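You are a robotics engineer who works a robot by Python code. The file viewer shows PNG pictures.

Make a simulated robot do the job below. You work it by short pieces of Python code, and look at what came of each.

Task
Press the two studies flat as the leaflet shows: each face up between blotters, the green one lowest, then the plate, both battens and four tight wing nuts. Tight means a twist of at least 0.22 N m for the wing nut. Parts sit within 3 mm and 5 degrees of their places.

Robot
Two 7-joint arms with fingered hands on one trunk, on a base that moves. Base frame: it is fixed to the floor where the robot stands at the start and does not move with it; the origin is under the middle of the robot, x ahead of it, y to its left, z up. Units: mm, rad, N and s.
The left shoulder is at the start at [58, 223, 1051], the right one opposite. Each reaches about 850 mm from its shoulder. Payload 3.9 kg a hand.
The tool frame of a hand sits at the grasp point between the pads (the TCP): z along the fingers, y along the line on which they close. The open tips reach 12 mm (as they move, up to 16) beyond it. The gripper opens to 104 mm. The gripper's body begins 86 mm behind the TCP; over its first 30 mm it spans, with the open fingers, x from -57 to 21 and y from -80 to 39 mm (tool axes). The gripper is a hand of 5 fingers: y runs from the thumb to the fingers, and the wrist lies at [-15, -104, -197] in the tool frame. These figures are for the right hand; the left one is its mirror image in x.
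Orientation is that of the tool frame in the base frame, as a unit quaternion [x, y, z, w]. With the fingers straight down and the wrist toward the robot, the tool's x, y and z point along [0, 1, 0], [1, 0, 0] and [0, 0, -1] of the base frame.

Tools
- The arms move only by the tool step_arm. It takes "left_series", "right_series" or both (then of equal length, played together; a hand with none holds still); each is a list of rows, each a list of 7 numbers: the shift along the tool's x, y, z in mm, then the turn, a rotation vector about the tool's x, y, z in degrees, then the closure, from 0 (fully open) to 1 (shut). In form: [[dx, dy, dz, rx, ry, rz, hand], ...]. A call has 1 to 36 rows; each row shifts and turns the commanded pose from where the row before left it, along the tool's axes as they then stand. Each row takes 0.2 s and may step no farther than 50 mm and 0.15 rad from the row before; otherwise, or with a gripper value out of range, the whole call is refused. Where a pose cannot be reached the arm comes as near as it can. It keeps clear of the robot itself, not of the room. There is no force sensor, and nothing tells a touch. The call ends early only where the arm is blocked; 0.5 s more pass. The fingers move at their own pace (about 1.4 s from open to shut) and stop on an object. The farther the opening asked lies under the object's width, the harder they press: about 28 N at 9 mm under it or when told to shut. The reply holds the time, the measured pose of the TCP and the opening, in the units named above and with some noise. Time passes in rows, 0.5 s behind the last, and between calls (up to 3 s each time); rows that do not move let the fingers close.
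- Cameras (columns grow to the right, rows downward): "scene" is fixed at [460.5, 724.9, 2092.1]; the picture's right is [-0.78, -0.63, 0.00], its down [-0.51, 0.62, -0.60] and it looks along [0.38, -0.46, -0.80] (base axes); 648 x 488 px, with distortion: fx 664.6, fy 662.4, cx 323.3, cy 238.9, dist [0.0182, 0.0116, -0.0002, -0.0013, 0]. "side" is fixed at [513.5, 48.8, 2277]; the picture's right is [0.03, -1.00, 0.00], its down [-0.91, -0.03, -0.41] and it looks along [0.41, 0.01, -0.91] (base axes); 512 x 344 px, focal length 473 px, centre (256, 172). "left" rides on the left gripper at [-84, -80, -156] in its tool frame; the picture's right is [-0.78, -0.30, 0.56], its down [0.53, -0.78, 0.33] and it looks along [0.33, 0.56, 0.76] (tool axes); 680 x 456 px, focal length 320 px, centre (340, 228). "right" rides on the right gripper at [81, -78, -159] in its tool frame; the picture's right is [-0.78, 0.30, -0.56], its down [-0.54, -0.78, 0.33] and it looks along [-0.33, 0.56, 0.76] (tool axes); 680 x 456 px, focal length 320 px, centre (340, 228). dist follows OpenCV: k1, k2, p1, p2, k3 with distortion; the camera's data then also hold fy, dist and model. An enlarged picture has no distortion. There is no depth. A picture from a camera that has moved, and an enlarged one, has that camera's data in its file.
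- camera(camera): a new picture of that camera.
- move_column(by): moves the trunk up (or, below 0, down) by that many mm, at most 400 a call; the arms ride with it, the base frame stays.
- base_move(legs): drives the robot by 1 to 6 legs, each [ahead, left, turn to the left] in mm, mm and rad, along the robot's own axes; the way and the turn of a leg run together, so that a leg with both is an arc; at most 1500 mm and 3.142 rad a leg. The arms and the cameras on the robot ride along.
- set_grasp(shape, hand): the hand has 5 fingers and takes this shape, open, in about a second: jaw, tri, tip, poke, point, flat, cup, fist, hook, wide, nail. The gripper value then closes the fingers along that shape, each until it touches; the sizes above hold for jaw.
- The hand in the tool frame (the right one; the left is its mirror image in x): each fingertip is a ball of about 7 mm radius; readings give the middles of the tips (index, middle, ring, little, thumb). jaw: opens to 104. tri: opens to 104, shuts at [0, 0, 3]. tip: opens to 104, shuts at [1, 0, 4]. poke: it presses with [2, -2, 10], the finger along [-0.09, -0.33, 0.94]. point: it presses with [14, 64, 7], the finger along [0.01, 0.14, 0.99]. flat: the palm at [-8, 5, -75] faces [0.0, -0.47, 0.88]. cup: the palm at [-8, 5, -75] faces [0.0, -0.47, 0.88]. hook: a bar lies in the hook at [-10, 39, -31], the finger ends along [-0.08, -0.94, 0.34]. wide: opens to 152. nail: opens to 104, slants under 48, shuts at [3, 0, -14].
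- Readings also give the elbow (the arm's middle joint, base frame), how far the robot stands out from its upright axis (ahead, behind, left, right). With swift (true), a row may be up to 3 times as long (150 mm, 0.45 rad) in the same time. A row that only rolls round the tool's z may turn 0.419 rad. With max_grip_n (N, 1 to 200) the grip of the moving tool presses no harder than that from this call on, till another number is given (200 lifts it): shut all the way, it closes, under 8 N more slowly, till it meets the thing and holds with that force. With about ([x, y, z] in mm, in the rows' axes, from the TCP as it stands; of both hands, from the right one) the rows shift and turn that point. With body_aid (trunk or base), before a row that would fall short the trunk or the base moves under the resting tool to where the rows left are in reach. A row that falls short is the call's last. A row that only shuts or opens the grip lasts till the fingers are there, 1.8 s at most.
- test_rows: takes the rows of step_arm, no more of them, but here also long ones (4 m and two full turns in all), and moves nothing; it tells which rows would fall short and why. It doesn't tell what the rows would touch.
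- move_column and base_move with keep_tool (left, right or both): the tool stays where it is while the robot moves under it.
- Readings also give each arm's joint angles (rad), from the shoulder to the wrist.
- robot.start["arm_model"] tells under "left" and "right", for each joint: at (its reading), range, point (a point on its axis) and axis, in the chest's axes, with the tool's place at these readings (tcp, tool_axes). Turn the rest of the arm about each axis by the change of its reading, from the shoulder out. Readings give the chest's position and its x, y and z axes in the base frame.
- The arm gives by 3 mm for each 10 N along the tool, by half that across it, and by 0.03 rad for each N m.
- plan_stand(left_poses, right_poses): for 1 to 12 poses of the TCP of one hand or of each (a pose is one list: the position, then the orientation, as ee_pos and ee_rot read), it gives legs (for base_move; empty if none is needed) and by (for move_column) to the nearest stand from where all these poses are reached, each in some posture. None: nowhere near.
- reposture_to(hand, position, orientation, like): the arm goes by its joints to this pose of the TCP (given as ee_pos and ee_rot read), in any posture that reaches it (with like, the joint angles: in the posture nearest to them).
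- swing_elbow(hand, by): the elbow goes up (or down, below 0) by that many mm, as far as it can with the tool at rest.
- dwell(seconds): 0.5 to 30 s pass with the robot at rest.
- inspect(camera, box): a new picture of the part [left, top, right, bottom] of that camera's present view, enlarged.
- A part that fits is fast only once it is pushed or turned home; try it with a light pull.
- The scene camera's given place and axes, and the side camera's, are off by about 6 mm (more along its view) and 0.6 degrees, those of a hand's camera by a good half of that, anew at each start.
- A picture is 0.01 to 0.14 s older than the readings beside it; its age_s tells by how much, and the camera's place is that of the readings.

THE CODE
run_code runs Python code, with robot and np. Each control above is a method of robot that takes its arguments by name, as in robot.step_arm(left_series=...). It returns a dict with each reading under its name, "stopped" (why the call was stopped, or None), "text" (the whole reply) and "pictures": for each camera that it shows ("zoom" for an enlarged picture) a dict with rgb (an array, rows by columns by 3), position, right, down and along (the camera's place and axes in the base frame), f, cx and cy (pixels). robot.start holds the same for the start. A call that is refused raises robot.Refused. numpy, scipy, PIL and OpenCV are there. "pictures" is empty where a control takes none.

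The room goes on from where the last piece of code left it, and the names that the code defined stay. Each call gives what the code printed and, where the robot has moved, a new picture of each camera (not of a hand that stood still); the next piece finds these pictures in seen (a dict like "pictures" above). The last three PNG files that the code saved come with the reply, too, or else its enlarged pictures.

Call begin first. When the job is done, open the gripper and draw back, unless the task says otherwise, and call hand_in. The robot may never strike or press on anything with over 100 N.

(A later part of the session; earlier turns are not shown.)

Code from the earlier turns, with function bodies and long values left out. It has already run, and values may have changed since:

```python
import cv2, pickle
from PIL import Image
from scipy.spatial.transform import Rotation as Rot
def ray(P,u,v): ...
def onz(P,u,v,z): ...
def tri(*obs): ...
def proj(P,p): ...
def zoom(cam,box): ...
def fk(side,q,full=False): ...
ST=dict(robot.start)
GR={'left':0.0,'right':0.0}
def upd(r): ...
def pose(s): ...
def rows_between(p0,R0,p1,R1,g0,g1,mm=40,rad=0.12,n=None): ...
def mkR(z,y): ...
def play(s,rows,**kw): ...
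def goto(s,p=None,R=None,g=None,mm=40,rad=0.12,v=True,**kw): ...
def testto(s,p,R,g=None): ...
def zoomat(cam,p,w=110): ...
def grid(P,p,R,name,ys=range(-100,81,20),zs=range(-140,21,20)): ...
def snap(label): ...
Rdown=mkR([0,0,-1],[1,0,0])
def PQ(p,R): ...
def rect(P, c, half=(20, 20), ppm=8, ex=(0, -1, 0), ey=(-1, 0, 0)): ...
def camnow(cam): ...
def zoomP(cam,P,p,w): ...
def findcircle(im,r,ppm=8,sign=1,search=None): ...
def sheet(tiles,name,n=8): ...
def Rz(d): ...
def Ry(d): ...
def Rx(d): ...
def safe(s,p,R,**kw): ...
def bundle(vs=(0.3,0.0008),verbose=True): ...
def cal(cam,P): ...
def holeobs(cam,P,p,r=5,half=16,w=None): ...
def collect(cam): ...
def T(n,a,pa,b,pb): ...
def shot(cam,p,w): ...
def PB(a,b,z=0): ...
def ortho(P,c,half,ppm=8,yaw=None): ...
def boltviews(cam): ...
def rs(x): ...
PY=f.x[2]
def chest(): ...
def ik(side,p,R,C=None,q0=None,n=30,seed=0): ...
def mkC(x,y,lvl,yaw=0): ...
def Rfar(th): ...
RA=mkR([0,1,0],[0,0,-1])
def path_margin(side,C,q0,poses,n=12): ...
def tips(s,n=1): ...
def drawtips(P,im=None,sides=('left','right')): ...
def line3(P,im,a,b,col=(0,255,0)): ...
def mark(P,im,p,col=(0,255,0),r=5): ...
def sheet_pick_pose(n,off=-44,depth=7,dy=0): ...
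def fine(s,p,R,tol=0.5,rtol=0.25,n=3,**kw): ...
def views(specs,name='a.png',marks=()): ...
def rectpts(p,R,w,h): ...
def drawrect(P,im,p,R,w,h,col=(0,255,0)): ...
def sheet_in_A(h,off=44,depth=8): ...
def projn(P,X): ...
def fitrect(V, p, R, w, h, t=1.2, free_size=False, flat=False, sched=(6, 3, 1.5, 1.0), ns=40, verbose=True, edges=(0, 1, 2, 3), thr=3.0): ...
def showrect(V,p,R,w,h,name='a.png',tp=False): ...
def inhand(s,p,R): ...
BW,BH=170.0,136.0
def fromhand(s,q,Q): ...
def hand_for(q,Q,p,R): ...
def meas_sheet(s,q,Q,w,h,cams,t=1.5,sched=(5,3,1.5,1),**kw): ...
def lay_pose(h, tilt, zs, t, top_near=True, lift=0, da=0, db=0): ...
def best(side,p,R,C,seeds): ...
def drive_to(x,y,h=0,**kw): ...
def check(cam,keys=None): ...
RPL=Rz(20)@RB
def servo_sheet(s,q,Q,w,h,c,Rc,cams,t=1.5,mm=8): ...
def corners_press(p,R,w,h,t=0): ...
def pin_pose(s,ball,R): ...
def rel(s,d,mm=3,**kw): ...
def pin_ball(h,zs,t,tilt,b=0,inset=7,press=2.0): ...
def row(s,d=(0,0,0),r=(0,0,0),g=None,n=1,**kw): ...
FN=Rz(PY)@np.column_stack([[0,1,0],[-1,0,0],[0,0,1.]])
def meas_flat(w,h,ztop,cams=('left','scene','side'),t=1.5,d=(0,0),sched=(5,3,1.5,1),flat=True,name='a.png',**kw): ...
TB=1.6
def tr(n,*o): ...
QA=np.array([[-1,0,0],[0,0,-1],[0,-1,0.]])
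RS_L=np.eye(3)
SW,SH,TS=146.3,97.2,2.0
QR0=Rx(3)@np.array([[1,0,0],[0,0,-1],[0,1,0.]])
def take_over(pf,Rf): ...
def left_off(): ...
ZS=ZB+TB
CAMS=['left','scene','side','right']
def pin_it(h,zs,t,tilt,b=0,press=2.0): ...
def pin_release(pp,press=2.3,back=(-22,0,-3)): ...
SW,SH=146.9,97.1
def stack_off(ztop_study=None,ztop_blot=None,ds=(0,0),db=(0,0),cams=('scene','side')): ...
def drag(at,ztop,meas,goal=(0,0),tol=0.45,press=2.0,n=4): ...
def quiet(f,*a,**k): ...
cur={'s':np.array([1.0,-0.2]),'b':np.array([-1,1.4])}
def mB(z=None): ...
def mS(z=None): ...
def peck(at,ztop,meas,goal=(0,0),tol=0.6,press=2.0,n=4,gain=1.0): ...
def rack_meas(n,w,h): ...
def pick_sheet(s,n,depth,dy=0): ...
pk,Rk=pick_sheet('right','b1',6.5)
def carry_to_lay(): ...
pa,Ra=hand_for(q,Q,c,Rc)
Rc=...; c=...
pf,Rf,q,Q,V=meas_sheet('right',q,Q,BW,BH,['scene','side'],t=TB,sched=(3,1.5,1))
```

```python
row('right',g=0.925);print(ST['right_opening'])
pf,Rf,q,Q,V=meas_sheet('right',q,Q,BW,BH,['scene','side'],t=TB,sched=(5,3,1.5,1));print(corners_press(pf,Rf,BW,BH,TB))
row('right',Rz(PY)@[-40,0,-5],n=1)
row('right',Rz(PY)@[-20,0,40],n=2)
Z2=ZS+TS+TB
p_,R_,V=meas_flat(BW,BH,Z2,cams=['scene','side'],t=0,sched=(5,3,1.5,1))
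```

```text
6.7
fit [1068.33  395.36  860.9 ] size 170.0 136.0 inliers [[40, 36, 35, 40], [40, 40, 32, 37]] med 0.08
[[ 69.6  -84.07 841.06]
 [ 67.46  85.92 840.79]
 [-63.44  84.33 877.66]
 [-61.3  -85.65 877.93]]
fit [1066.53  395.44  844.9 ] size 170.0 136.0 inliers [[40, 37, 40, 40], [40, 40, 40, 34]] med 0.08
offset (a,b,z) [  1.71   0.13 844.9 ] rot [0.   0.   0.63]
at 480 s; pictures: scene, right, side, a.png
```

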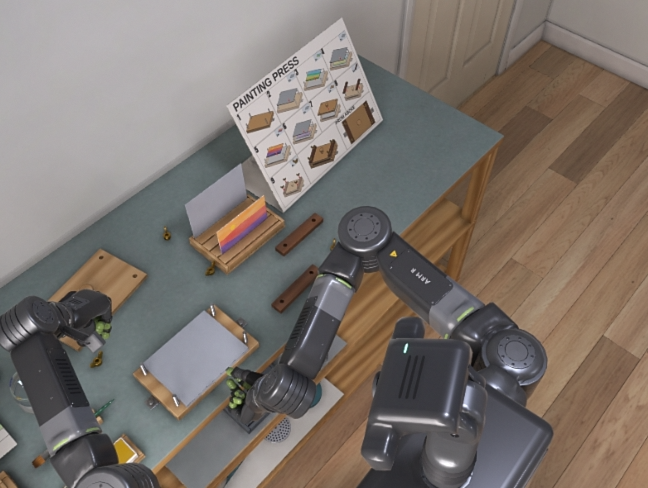

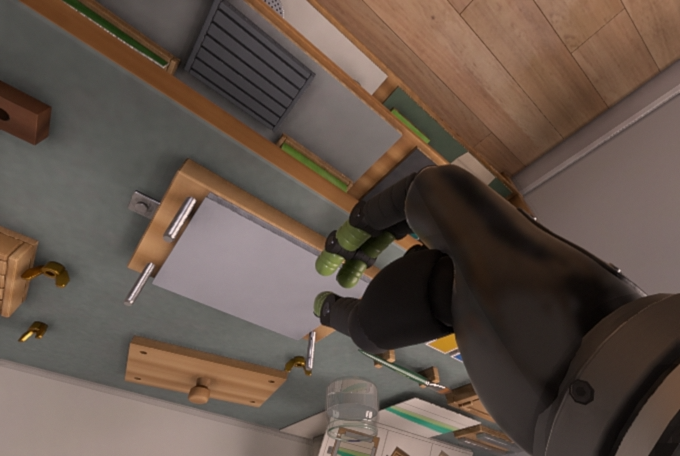

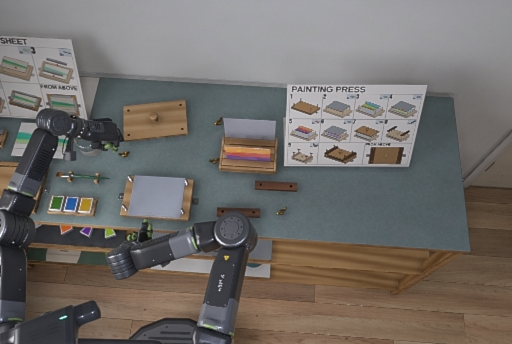

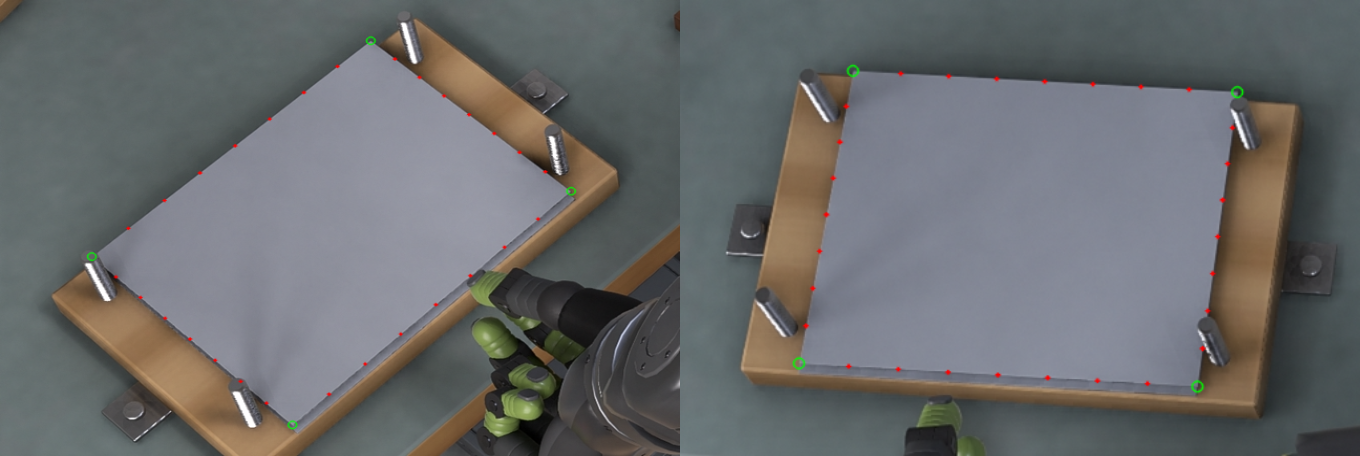

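```python
def edgeview(cam,b,name,z0=842,half=(25,9),a0=-68):
    a=shot(cam,PB(a0,b,z0),115)
    im=rect(a,PB(a0,b,z0),half,24,ex=Rz(PY)@[0,-1,0],ey=[0,0,-1]).copy()
    for k in range(-half[1],half[1]+1): cv2.line(im,(0,24*half[1]+24*k),(14 if k%5 else 40,24*half[1]+24*k),(0,255,0),1)
    Image.fromarray(im).save(name);print('cam',Rz(PY).T@(a['position']-PB(a0,b,z0)))
# camera low in front of the press: thumb-side tilt
Rlow=Rz(PY)@mkR([1,0,0.12],[0,0,-1])
print(testto('right',PB(-135,-30,835),Rlow))
p_,R_,V=meas_flat(BW,BH,Z2,cams=['scene','side','left'],t=0,d=(1.7,0.1),sched=(2,1.5,1),flat=False)
edgeview('right',-70,'b.png')
```

```text
every row is in reach
right fingertips at the last pose, as now bent (base frame): [[935.0, 364.0, 823.0], [936.0, 381.0, 823.0], [876.0, 401.0, 834.0], [869.0, 412.0, 834.0], [932.0, 373.0, 846.0]]
fit [1066.77  395.44  844.39] size 170.0 136.0 inliers [[40, 37, 40, 40], [40, 40, 40, 35], [0, 2, 40, 0]] med 0.07
offset (a,b,z) [  1.95   0.15 844.39] rot [-0.04 -0.09  0.61]
cam [-175.75  -24.76  192.22]
at 480 s; pictures: scene, side, a.png, b.png
```

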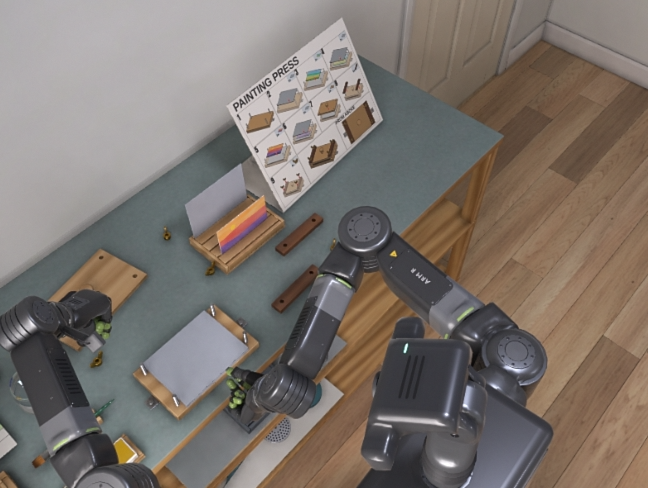

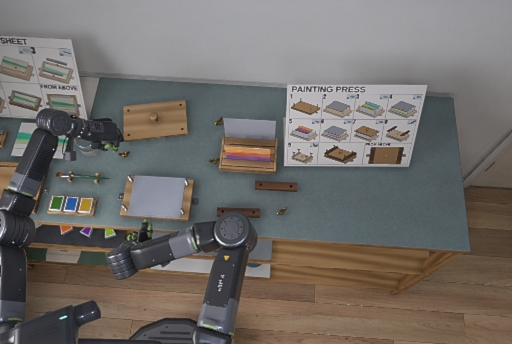

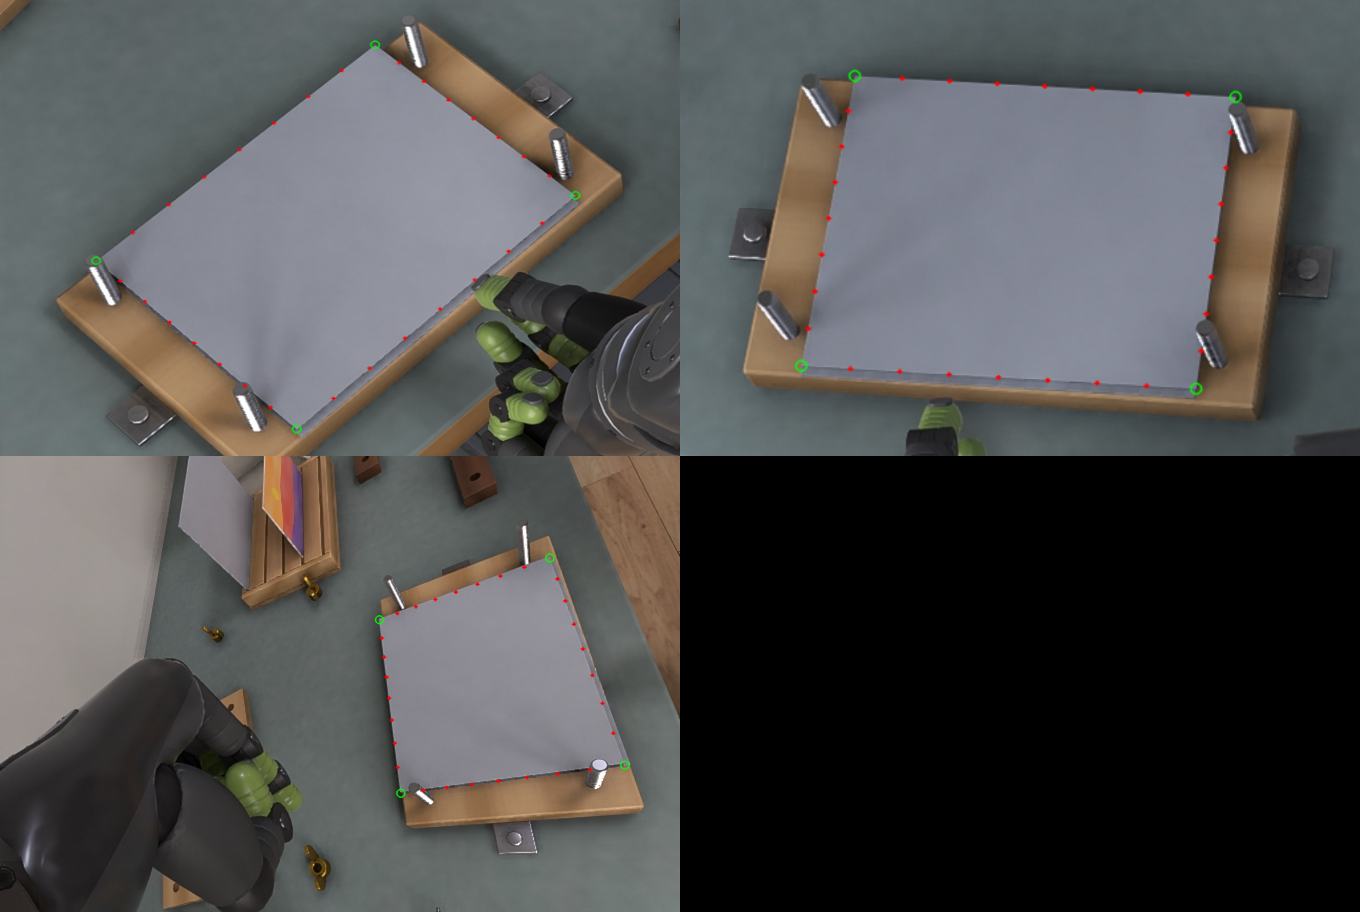

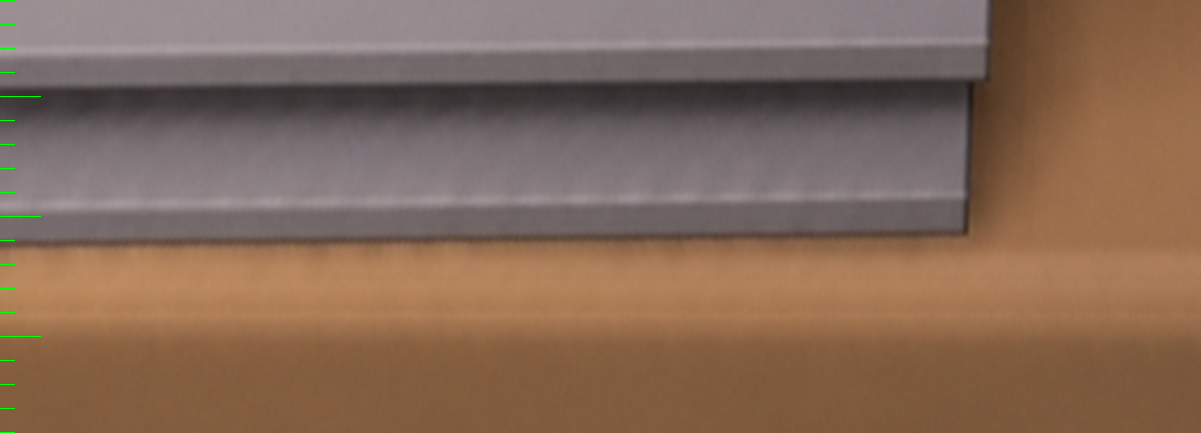

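```python
cur['t']=np.array([1.7,0.1])
def mT(z):
    p,R,V=quiet(meas_flat,BW,BH,z,cams=('scene','side'),t=0,d=cur['t'],sched=(2,1.5,1),verbose=False)
    cur['t']=(Rz(PY).T@(p-PB(0,0,0)))[:2];cur['yaw']=np.degrees(Rot.from_matrix(R@FN.T).as_rotvec()[2]);return cur['t']
safe('right',[950,300,1000],RA,mm=30)
print(mT(Z2))
pt=pin_pose('left',PB(84,0,844.5),RPL)
assert safe('left',pt+[0,0,40],RPL,mm=25)
goto('left',pt,RPL,mm=10)
for i in range(12):
    ball=Rz(PY).T@(pose('left')[0]+pose('left')[1]@[-2,0.1,3]-PB(0,0,0))
    m=mT(Z2);print(ball,m,round(cur['yaw'],2))
    if m[0]<0.7 or ball[0]<74: break
    row('left',Rz(PY)@[-(2.5 if ball[0]>80.5 else 0.8),0,0])
row('left',Rz(PY)@[8,0,0]);row('left',[0,0,60],n=3)
print(mT(Z2),cur['yaw'])
```

```text
right at [950.9 299.9 998.3] err [ 0.9 -0.1 -1.7] rot err deg [ 0.32  0.   -0.16] open 7.7
[1.7  0.15]
left at [1151.5  393.9  888.1] err [0.94 1.73 0.6 ] rot err deg [0.   0.   0.28] open 0.0
left at [1151.1  391.7  847.8] err [ 0.54 -0.47  0.3 ] rot err deg [-0.04  0.23 -0.3 ] open 0.0
[ 84.54  -0.44 844.81] [1.68 0.16] 0.61
[ 82.72  -2.03 844.71] [1.68 0.16] 0.6
[ 80.09  -1.45 844.61] [1.68 0.17] 0.61
[ 77.9   -1.76 843.51] [1.68 0.15] 0.6
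[ 77.76  -0.96 843.81] [1.68 0.16] 0.6
[ 77.76  -0.86 843.81] [1.68 0.17] 0.6
[ 75.82  -2.35 844.61] [1.68 0.16] 0.6
[ 77.03  -0.4  844.21] [1.36 0.17] 0.6
[ 76.76  -1.01 844.41] [0.7  0.14] 0.55
[ 74.15  -0.73 844.71] [0.05 0.11] 0.47
[-0.24  0.17] 0.5864045695396111
at 494 s; pictures: scene, right, left, side, a.png
```

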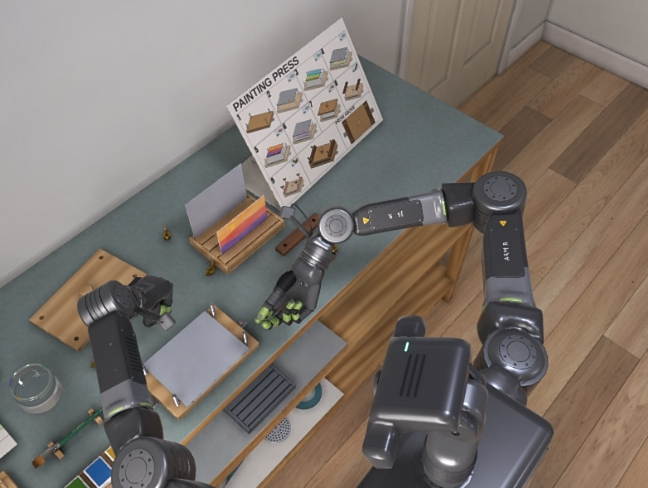

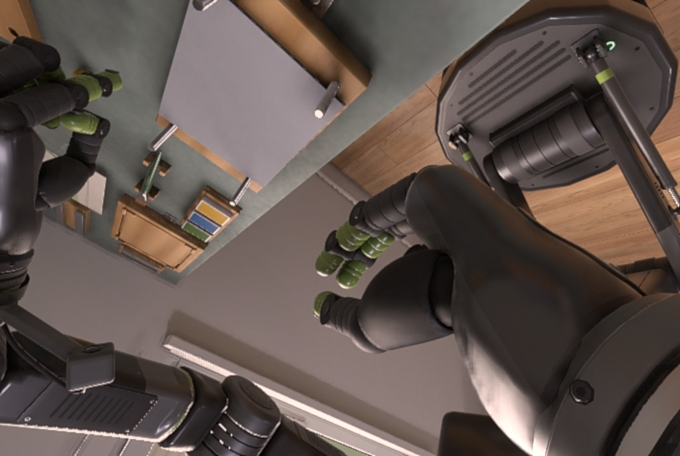

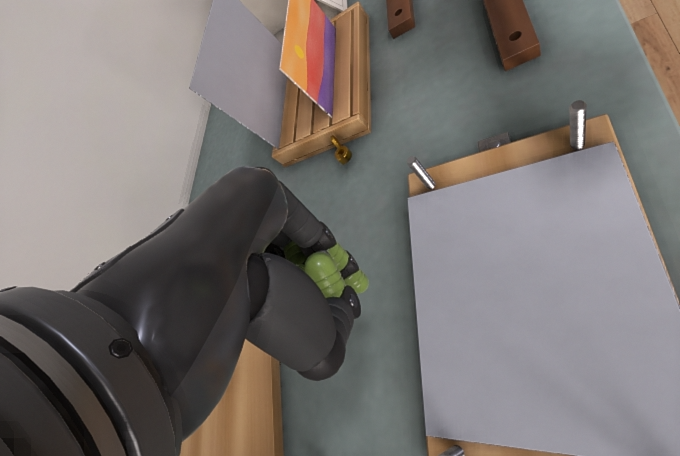

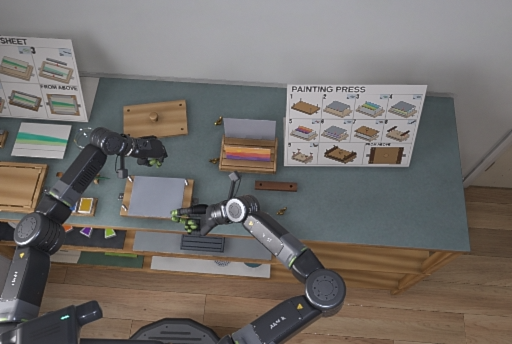

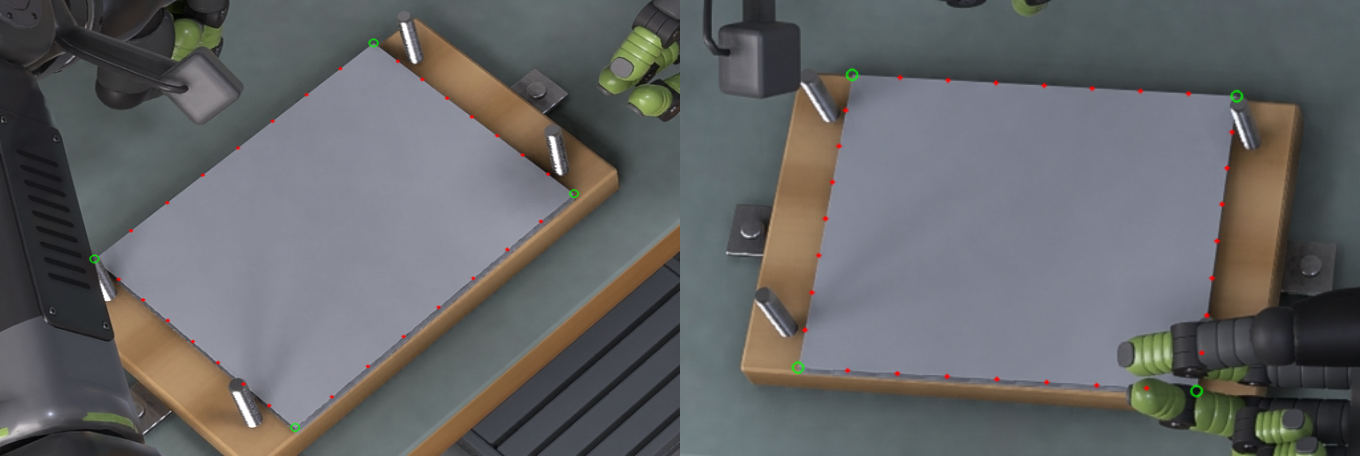

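```python
EST={s:pose(s) for s in('left','right')}
def resync():
    for s in EST: EST[s]=pose(s)
def play(s,rows,gain=0.3,**kw):
    r=None
    for i in range(0,len(rows),36):
        ch=rows[i:i+36];r=upd(robot.step_arm(**{s+'_series':ch},**kw));GR[s]=ch[-1][6]
        p,R=EST[s];ab=np.array(kw.get('about',[0,0,0]),float)
        for w in ch:
            c=p+R@ab+R@np.array(w[:3]);R=R@Rot.from_rotvec(np.radians(w[3:6])).as_matrix();p=c-R@ab
        pm,Rm=pose(s);dr=Rot.from_matrix(Rm@R.T).as_rotvec();far=np.linalg.norm(np.array(ch)[:,:3].sum(0))>120 or np.linalg.norm(np.array(ch)[:,3:6].sum(0))>40
        g=0.55 if (far and gain>0) else gain
        if r.get('stopped') or (gain>0 and np.linalg.norm(pm-p)>6): EST[s]=(pm,Rm)
        else: EST[s]=(p+g*(pm-p),Rot.from_rotvec(g*dr).as_matrix()@R)
        if r.get('stopped'): break
    return r
def goto(s,p=None,R=None,g=None,mm=40,rad=0.12,v=True,**kw):
    p0,R0=EST[s]
    p=p0 if p is None else np.array(p,float); R=R0 if R is None else R; g=GR[s] if g is None else g
    r=play(s,rows_between(p0,R0,p,R,GR[s],g,mm,rad),**kw)
    p1,R1=pose(s)
    if v: print(s,'at',p1,'err',p1-p,'rot',np.degrees(Rot.from_matrix(R1@R.T).as_rotvec()).round(1),'open',ST[s+'_opening'])
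    return r
def row(s,d=(0,0,0),r=(0,0,0),g=None,n=1,**kw):
    p,R=EST[s];g=GR[s] if g is None else g
    R1=Rot.from_rotvec(np.radians(r)).as_matrix()@R
    return play(s,rows_between(p,R,p+np.array(d,float),R1,g,g,n=n),**kw)
def drive_to(x,y,h=0,**kw):
    X,Y,Hd=ST['robot x, y, heading'];d=Rz(-np.degrees(Hd))[:2,:2]@[x-X,y-Y]
    legs=[[float(d[0]),float(d[1]),0.0]]
    if abs(h-Hd)>0.02: legs.append([0.0,0.0,float(h-Hd)])
    upd(robot.base_move(legs=legs,**kw));resync();print('robot',ST['robot x, y, heading'],'chest',ST['chest position'])
def fromhand(s,q,Q):
    p,R=EST[s];return p+R@q,R@Q
def inhand(s,p,R):
    ph,Rh=EST[s];return Rh.T@(p-ph),Rh.T@R
safe('left',[1080,480,1050],RPL)
safe('right',[940,200,1030],RA,mm=30)
safe('left',[1000,520,1090],Rdown)
upd(robot.set_grasp(shape='tri',hand='left'));GR['left']=0
play('left',[[0,0,0,0,0,0,0.88]])
drive_to(580,170)
def pick_sheet(s,n,depth,dy=0):
    pk,Rk=sheet_pick_pose(n,off=0,depth=depth,dy=dy)
    assert safe(s,pk+[-20,0,70],Rk,mm=25)
    goto(s,pk+[0,0,22],Rk,mm=15)
    goto(s,pk+[0,0,10],Rk,mm=6,v=False)
    goto(s,pk,Rk,mm=6)
    return pk,Rk
pk,Rk=pick_sheet('left','r',7.5,dy=-1)
views([('left',pk,250),('right',pk,130)])
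```

```text
left at [1080.9  480.5 1048.7] err [ 0.9  0.5 -1.3] rot [ 0.  -0.2 -0.3] open 0.0
right at [ 940.8  201.2 1031.4] err [0.8 1.2 1.4] rot [-0.2 -0.4 -0.2] open 7.7
left at [ 999.3  520.1 1089.5] err [-0.7  0.1 -0.5] rot [-0.2 -0.2  0.5] open 0.0
robot [579.5, 170.0, -0.001] chest [572.0, 171.3, 1139.4]
left at [1188.1  102.2  988.3] err [ 1.1  -1.22  0.08] rot [ 0.1 -0.1  0.1] open 12.3
left at [1206.1  104.3  940.6] err [-0.9   0.88  0.38] rot [ 0.1 -0.1  0.1] open 12.3
left at [1207.6  104.2  919. ] err [0.6  0.78 0.78] rot [ 0.1 -0.1 -0.1] open 12.3
at 510 s; pictures: scene, right, left, side, a.png
```

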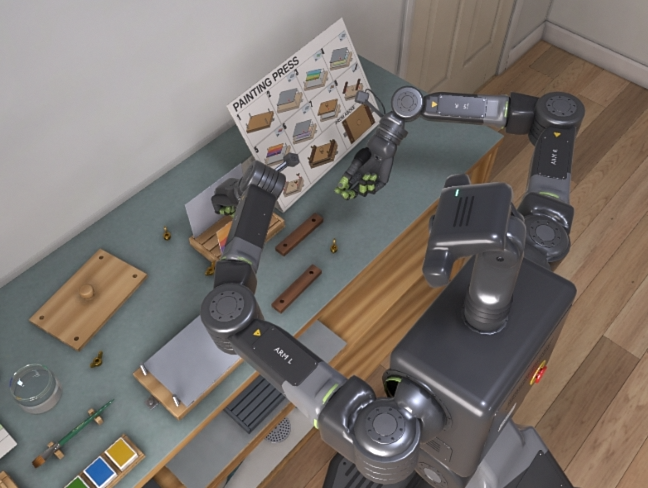

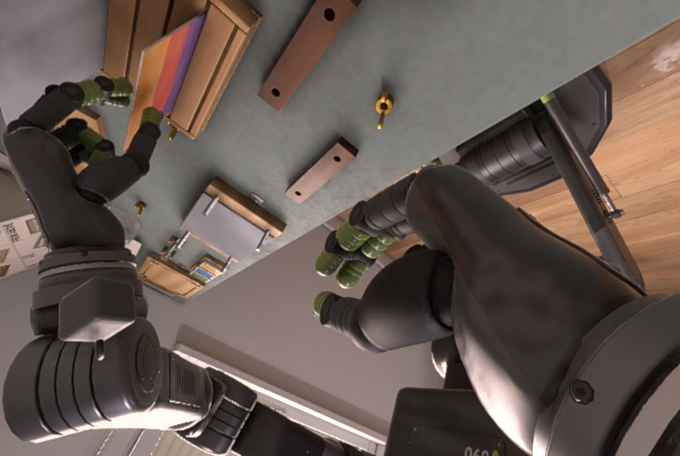

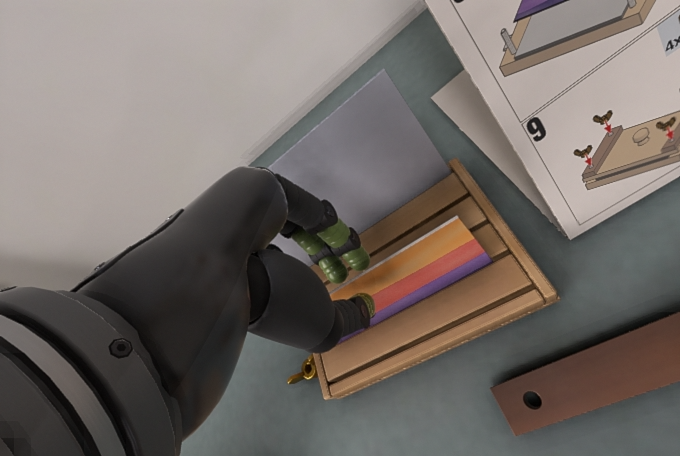

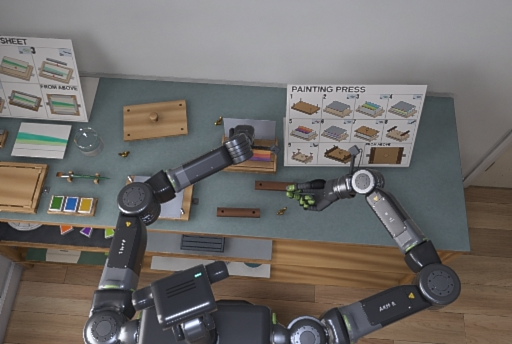

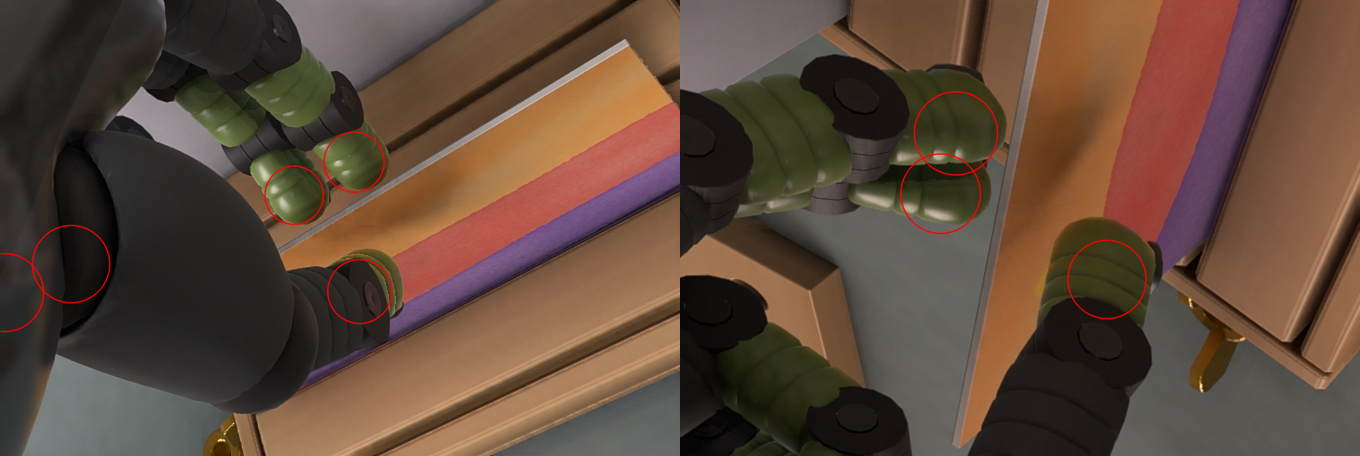

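```python
play('left',[[0,0,0,0,0,0,1.0]],max_grip_n=15)
upd(robot.dwell(seconds=0.5));print(ST['left_opening'],ST['left_fingertips'])
row('left',[0,0,40],n=5);row('left',[-5,0,60],n=4)
assert safe('left',[1060,220,1060],Rk,mm=25)
H=np.array([1055,200,975.])
qL=np.array([0,-2.5,44.]);QL=Rx(3)@QA
pl,Rl=hand_for(qL,QL,H,RS_L)
assert safe('left',pl,Rl,mm=20,rad=0.1)
play('right',[[0,0,0,0,0,0,0.8]])
assert safe('right',H+[0,-100,0],RA,mm=25)
upd(robot.dwell(seconds=0.5))
pf,Rf,qL,QL,V=meas_sheet('left',qL,QL,SW,SH,['scene','side','left'],t=0,sched=(7,5,3,1.5,1),free_size=True)
print(qL,np.degrees(Rot.from_matrix(Rf).as_rotvec()))
```

```text
0.0 [[-9.4, 4.1, 3.1], [8.8, 5.1, 3.2], [24.9, -5.8, -64.0], [37.5, -6.9, -69.4], [0.2, -7.1, 1.8]]
left at [1061.1  219.7 1059.6] err [ 1.1 -0.3 -0.4] rot [ 0.1 -0.1  0.1] open 0.0
left at [1054.2  244.8  974.4] err [-0.8   0.73 -0.41] rot [-0.   0.2 -0.1] open 0.0
right at [1055.6  101.9  975.9] err [0.6 1.9 0.9] rot [0.  0.  0.3] open 20.3
fit [1055.24  201.28  975.86] size 148.0 97.7 inliers [[40, 40, 34, 39], [40, 40, 36, 40], [35, 33, 17, 6]] med 0.11
[-0.71 -3.53 43.06] [-1.88 -3.16 -0.57]
at 525 s; pictures: scene, right, left, side, a.png
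```

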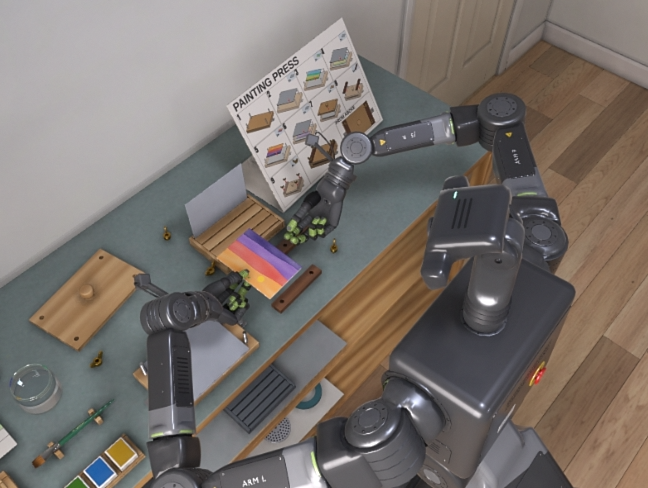

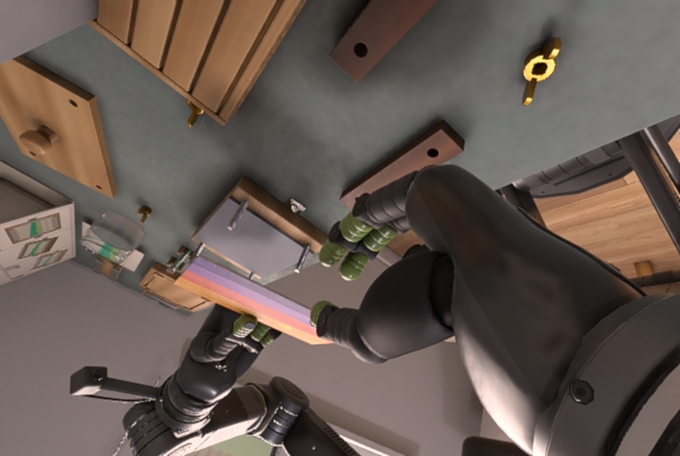

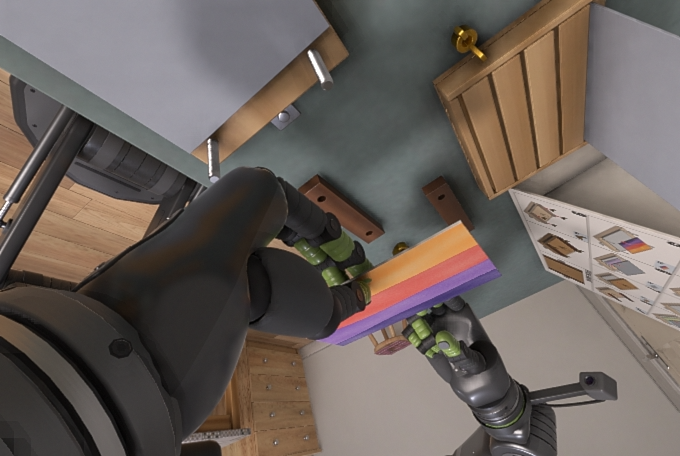

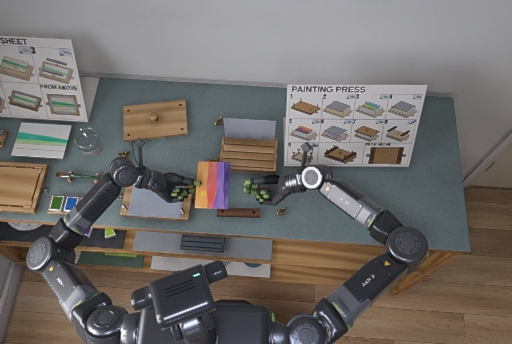

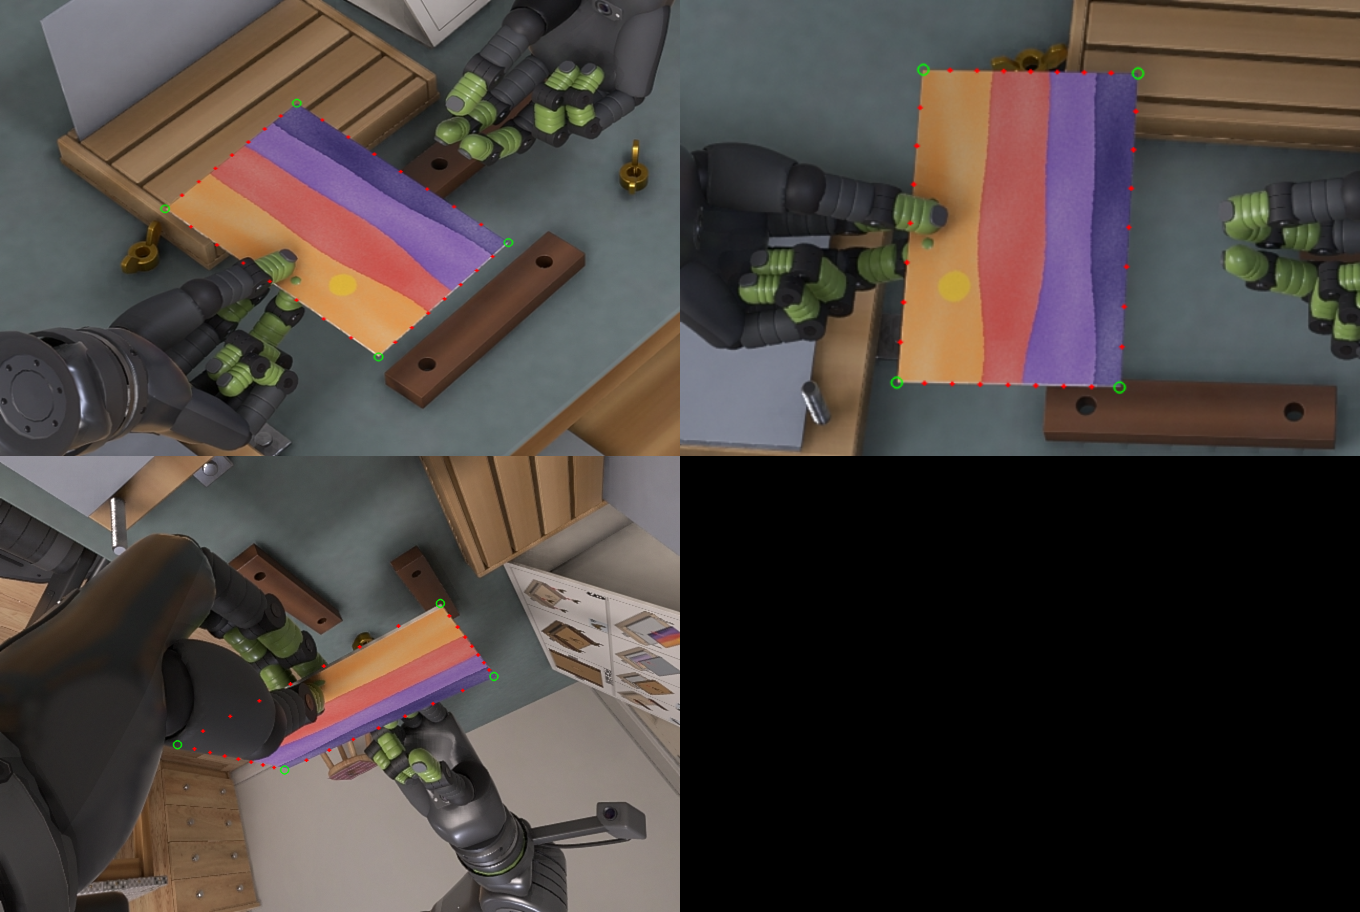

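```python
pf,Rf,qL,QL,V=meas_sheet('left',qL,QL,SW,SH,['scene','side'],t=0.8,sched=(3,1.5,1))
qR=take_over(pf,Rf)
play('right',[[0,0,0,0,0,0,1.0]],max_grip_n=15)
upd(robot.dwell(seconds=0.5));print(ST['right_opening'],ST['right_fingertips'])
views([('right',pose('right')[0],200),('scene',pose('right')[0],108)],'a.png')
```

```text
fit [1055.07  201.3   976.16] size 146.9 97.1 inliers [[40, 40, 32, 40], [39, 38, 29, 40]] med 0.14
right at [1054.5  130.8  979.4] err [ 0.15 -1.    1.14] rot [0.1 0.1 0.2] open 20.3
right at [1054.9  156.5  976.2] err [ 0.22 -0.21  0.02] rot [0.1 0.  0.3] open 20.3
0.0 [[8.7, 5.8, 4.5], [-9.5, 5.6, 4.7], [-25.2, -6.8, -62.7], [-35.8, -7.7, -67.6], [0.0, -5.3, 1.8]]
at 529 s; pictures: scene, right, side, a.png
```

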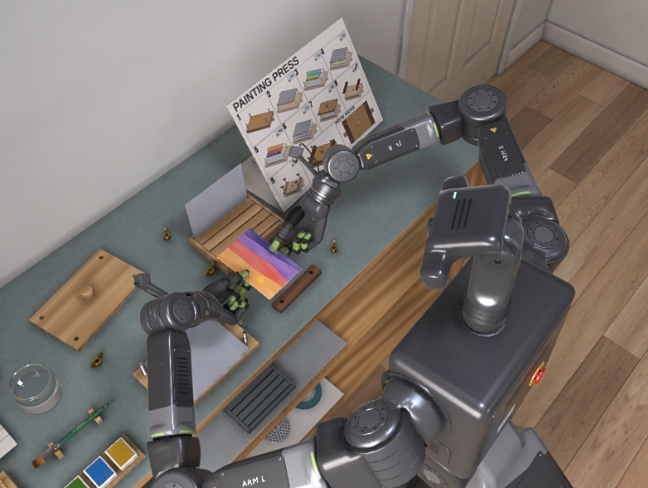

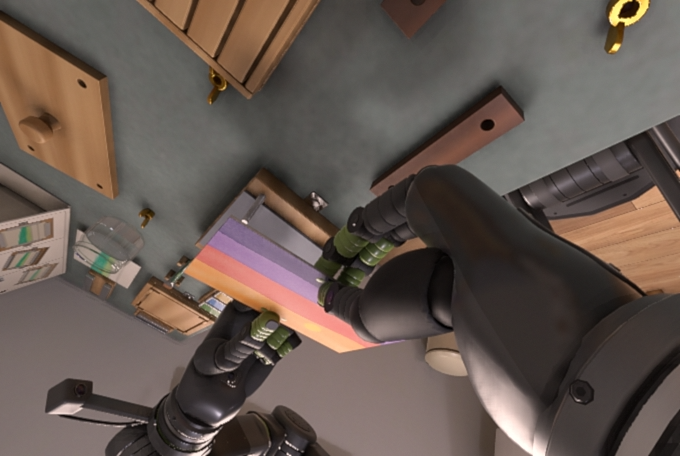

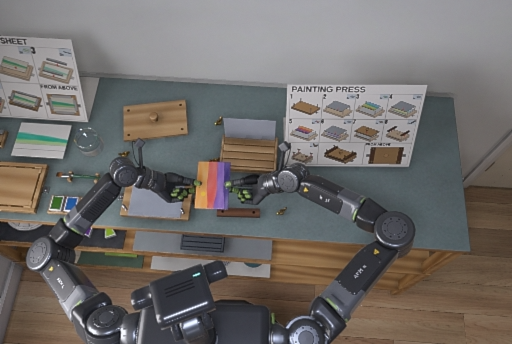

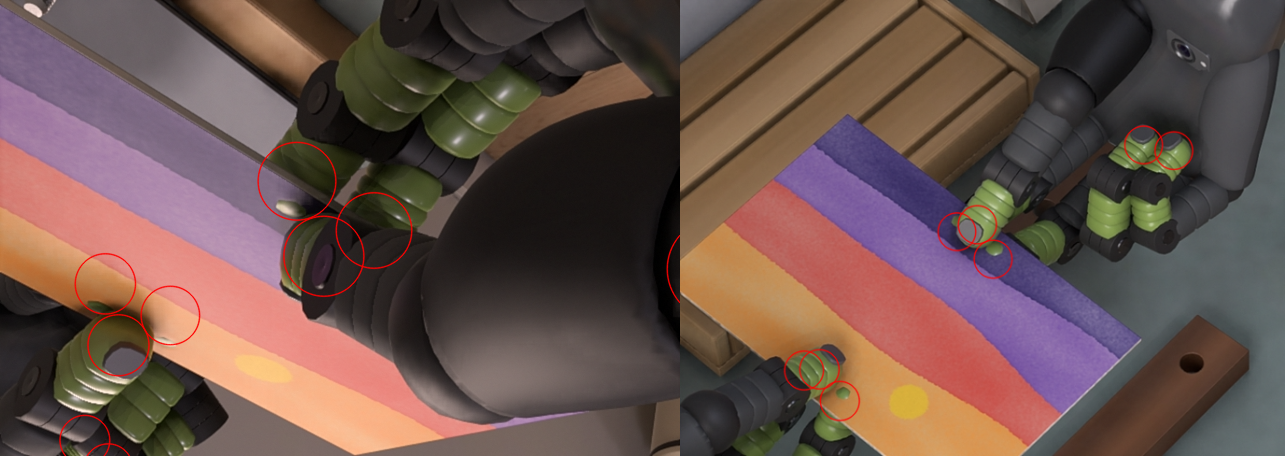

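```python
left_off()
pf,Rf,q,Q,V=meas_sheet('right',qR,QR0,SW,SH,['scene','side'],t=0.8,sched=(7,5,3,1.5,1));print(q,Q.round(3))
row('right',[0,0,20],n=2)
drive_to(505,400)
c,Rc=lay_pose(SH,22,Z2,TS,top_near=False,lift=70,da=-0.6);pa,Ra=hand_for(q,Q,c,Rc)
assert safe('right',pa+[0,0,25],Ra,mm=20,rad=0.1)
safe('left',PB(90,120,990),RPL,mm=30)
def servo_sheet(s,q,Q,w,h,c,Rc,cams,t=1.5,mm=8,sched=(6,4,2.5,1.5,1)):
    pa,Ra=hand_for(q,Q,c,Rc)
    goto(s,pa,Ra,mm=mm,rad=0.04,v=False)
    upd(robot.dwell(seconds=0.5))
    pf,Rf,q,Q,V=meas_sheet(s,q,Q,w,h,cams,t=t,sched=sched)
    print('  sheet err (a,b,z)',Rz(PY).T@(pf-c),'rot',np.degrees(Rot.from_matrix(Rz(PY).T@Rf@Rc.T@Rz(PY)).as_rotvec()))
    return pf,Rf,q,Q
for lift in (50,15,3):
    c,Rc=lay_pose(SH,22,Z2,TS,top_near=False,lift=lift,da=-0.6)
    pf,Rf,q,Q=servo_sheet('right',q,Q,SW,SH,c,Rc,['scene','side'],t=0)
print(corners_press(pf,Rf,SW,SH,TS))
```

```text
left at [1029.8  422.  1089.6] err [-0.2  2.  -0.4] rot [-0.1  0.1  0. ] open 19.0
left at [1080.4  428.7 1089.8] err [ 0.4 -1.3 -0.2] rot [-0.6 -0.1 -0.3] open 19.0
fit [1053.77  201.59  975.19] size 146.9 97.1 inliers [[35, 39, 27, 40], [30, 40, 40, 40]] med 0.14
[-1.44 -2.73 44.87] [[ 1.   -0.01  0.07]
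 [ 0.07 -0.06 -1.  ]
 [ 0.02  1.   -0.06]]
robot [504.2, 407.4, 0.004] chest [496.6, 406.0, 1140.9]
right at [1027.   395.6  977.4] err [ 0.17 -0.71  0.54] rot [-0.2 -0.1 -0.1] open 0.0
left at [1163.6  510.3  989.2] err [ 3.18 -0.67 -0.8 ] rot [ 0.1  0.  -0.2] open 0.3
fit [1069.81  395.15  913.04] size 146.9 97.1 inliers [[25, 40, 40, 9], [33, 40, 40, 38]] med 0.09
  sheet err (a,b,z) [ 1.32 -0.   -1.9 ] rot [-0.56 -0.45 -0.28]
fit [1067.32  394.88  880.53] size 146.9 97.1 inliers [[27, 40, 40, 39], [34, 24, 40, 33]] med 0.09
  sheet err (a,b,z) [-1.15 -0.39  0.59] rot [-0.58 -0.12 -0.01]
fit [1069.23  394.43  869.08] size 146.9 97.1 inliers [[28, 38, 40, 8], [34, 32, 40, 40]] med 0.08
  sheet err (a,b,z) [ 0.77 -0.75  1.14] rot [ 0.63 -0.08  0.24]
[[-41.63  72.33 886.16]
 [-41.02 -74.56 884.53]
 [ 49.05 -73.79 848.29]
 [ 48.45  73.1  849.91]]
at 558 s; pictures: scene, right, left, side, a.png
```

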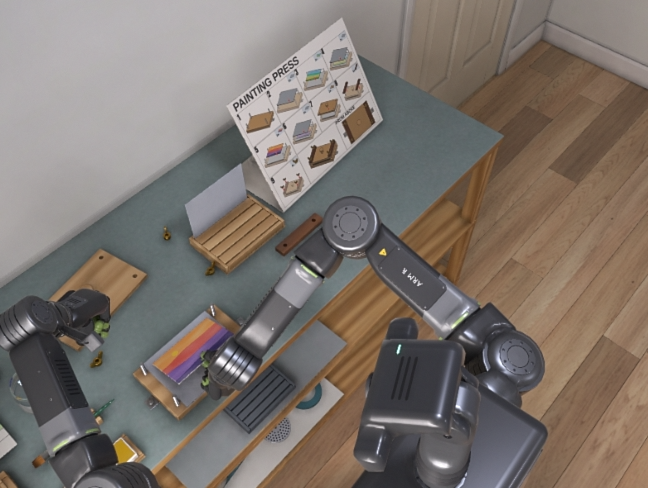

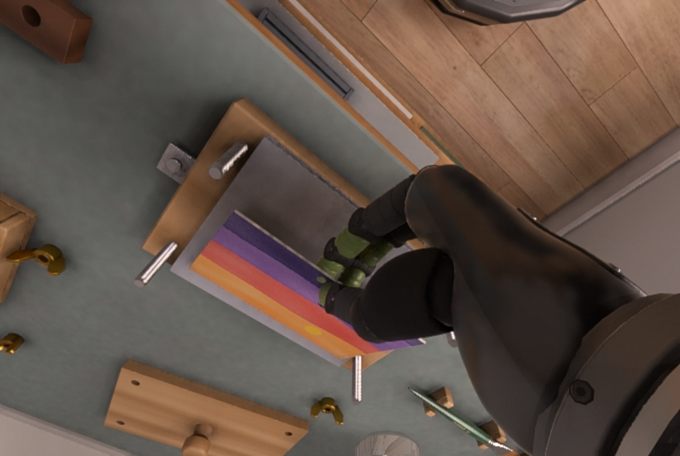

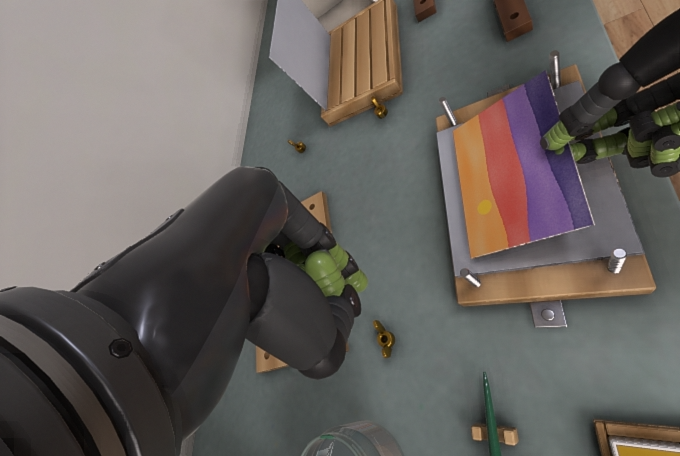

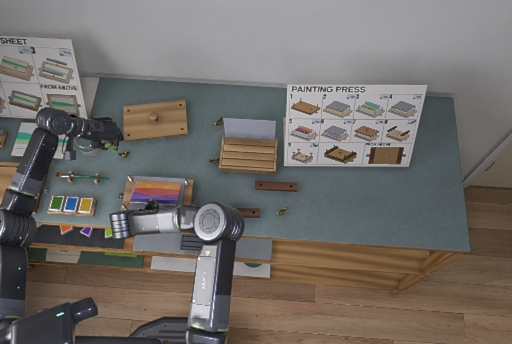

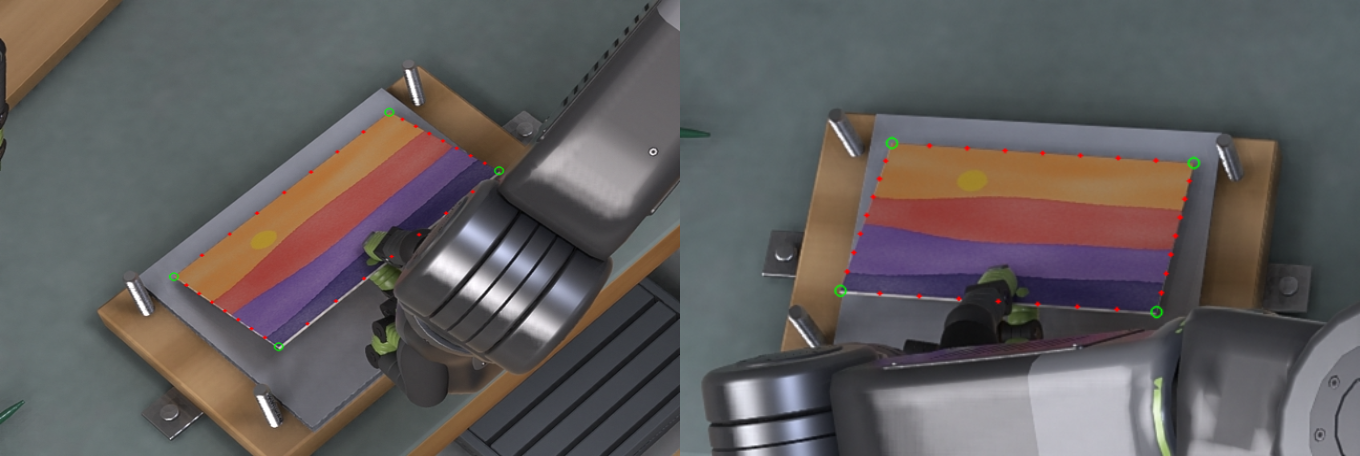

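```python
def inhand_only(w,h,t):
    ps,Rs=fromhand('right',q,Q);a=shot('right',ps,420);p,R,_,_=fitrect([a],ps,Rs,w,h,t=t,sched=(4,2.5,1.5,1),verbose=False)
    ph,Rh=pose('right');Rc_=np.column_stack([a['right'],a['down'],a['along']])
    return Rc_.T@(p-a['position']),Rc_.T@R
b0=inhand_only(SW,SH,0)
def dtilt(w,h,t):
    b=inhand_only(w,h,t);print('in-hand turn (about sheet x,y,z)',np.degrees(Rot.from_matrix(b0[1].T@b[1]).as_rotvec()))
row('right',Rz(PY)@[-0.5,0.5,-2.5],n=2);dtilt(SW,SH,0)
row('right',[0,0,-1.5]);dtilt(SW,SH,0)
pf,Rf,q,Q,V=meas_sheet('right',q,Q,SW,SH,['scene','side','left'],t=0,sched=(3,1.5,1));print(corners_press(pf,Rf,SW,SH,TS))
```

```text
in-hand turn (about sheet x,y,z) [-0.7   0.07  0.13]
in-hand turn (about sheet x,y,z) [-0.59  0.02  0.09]
fit [1068.34  395.99  864.85] size 146.9 97.1 inliers [[29, 38, 40, 5], [34, 22, 40, 40], [2, 40, 0, 39]] med 0.11
[[-42.43  74.09 881.33]
 [-42.18 -72.81 880.83]
 [ 47.93 -72.53 844.66]
 [ 47.69  74.37 845.16]]
at 559 s; pictures: scene, right, side, a.png
```

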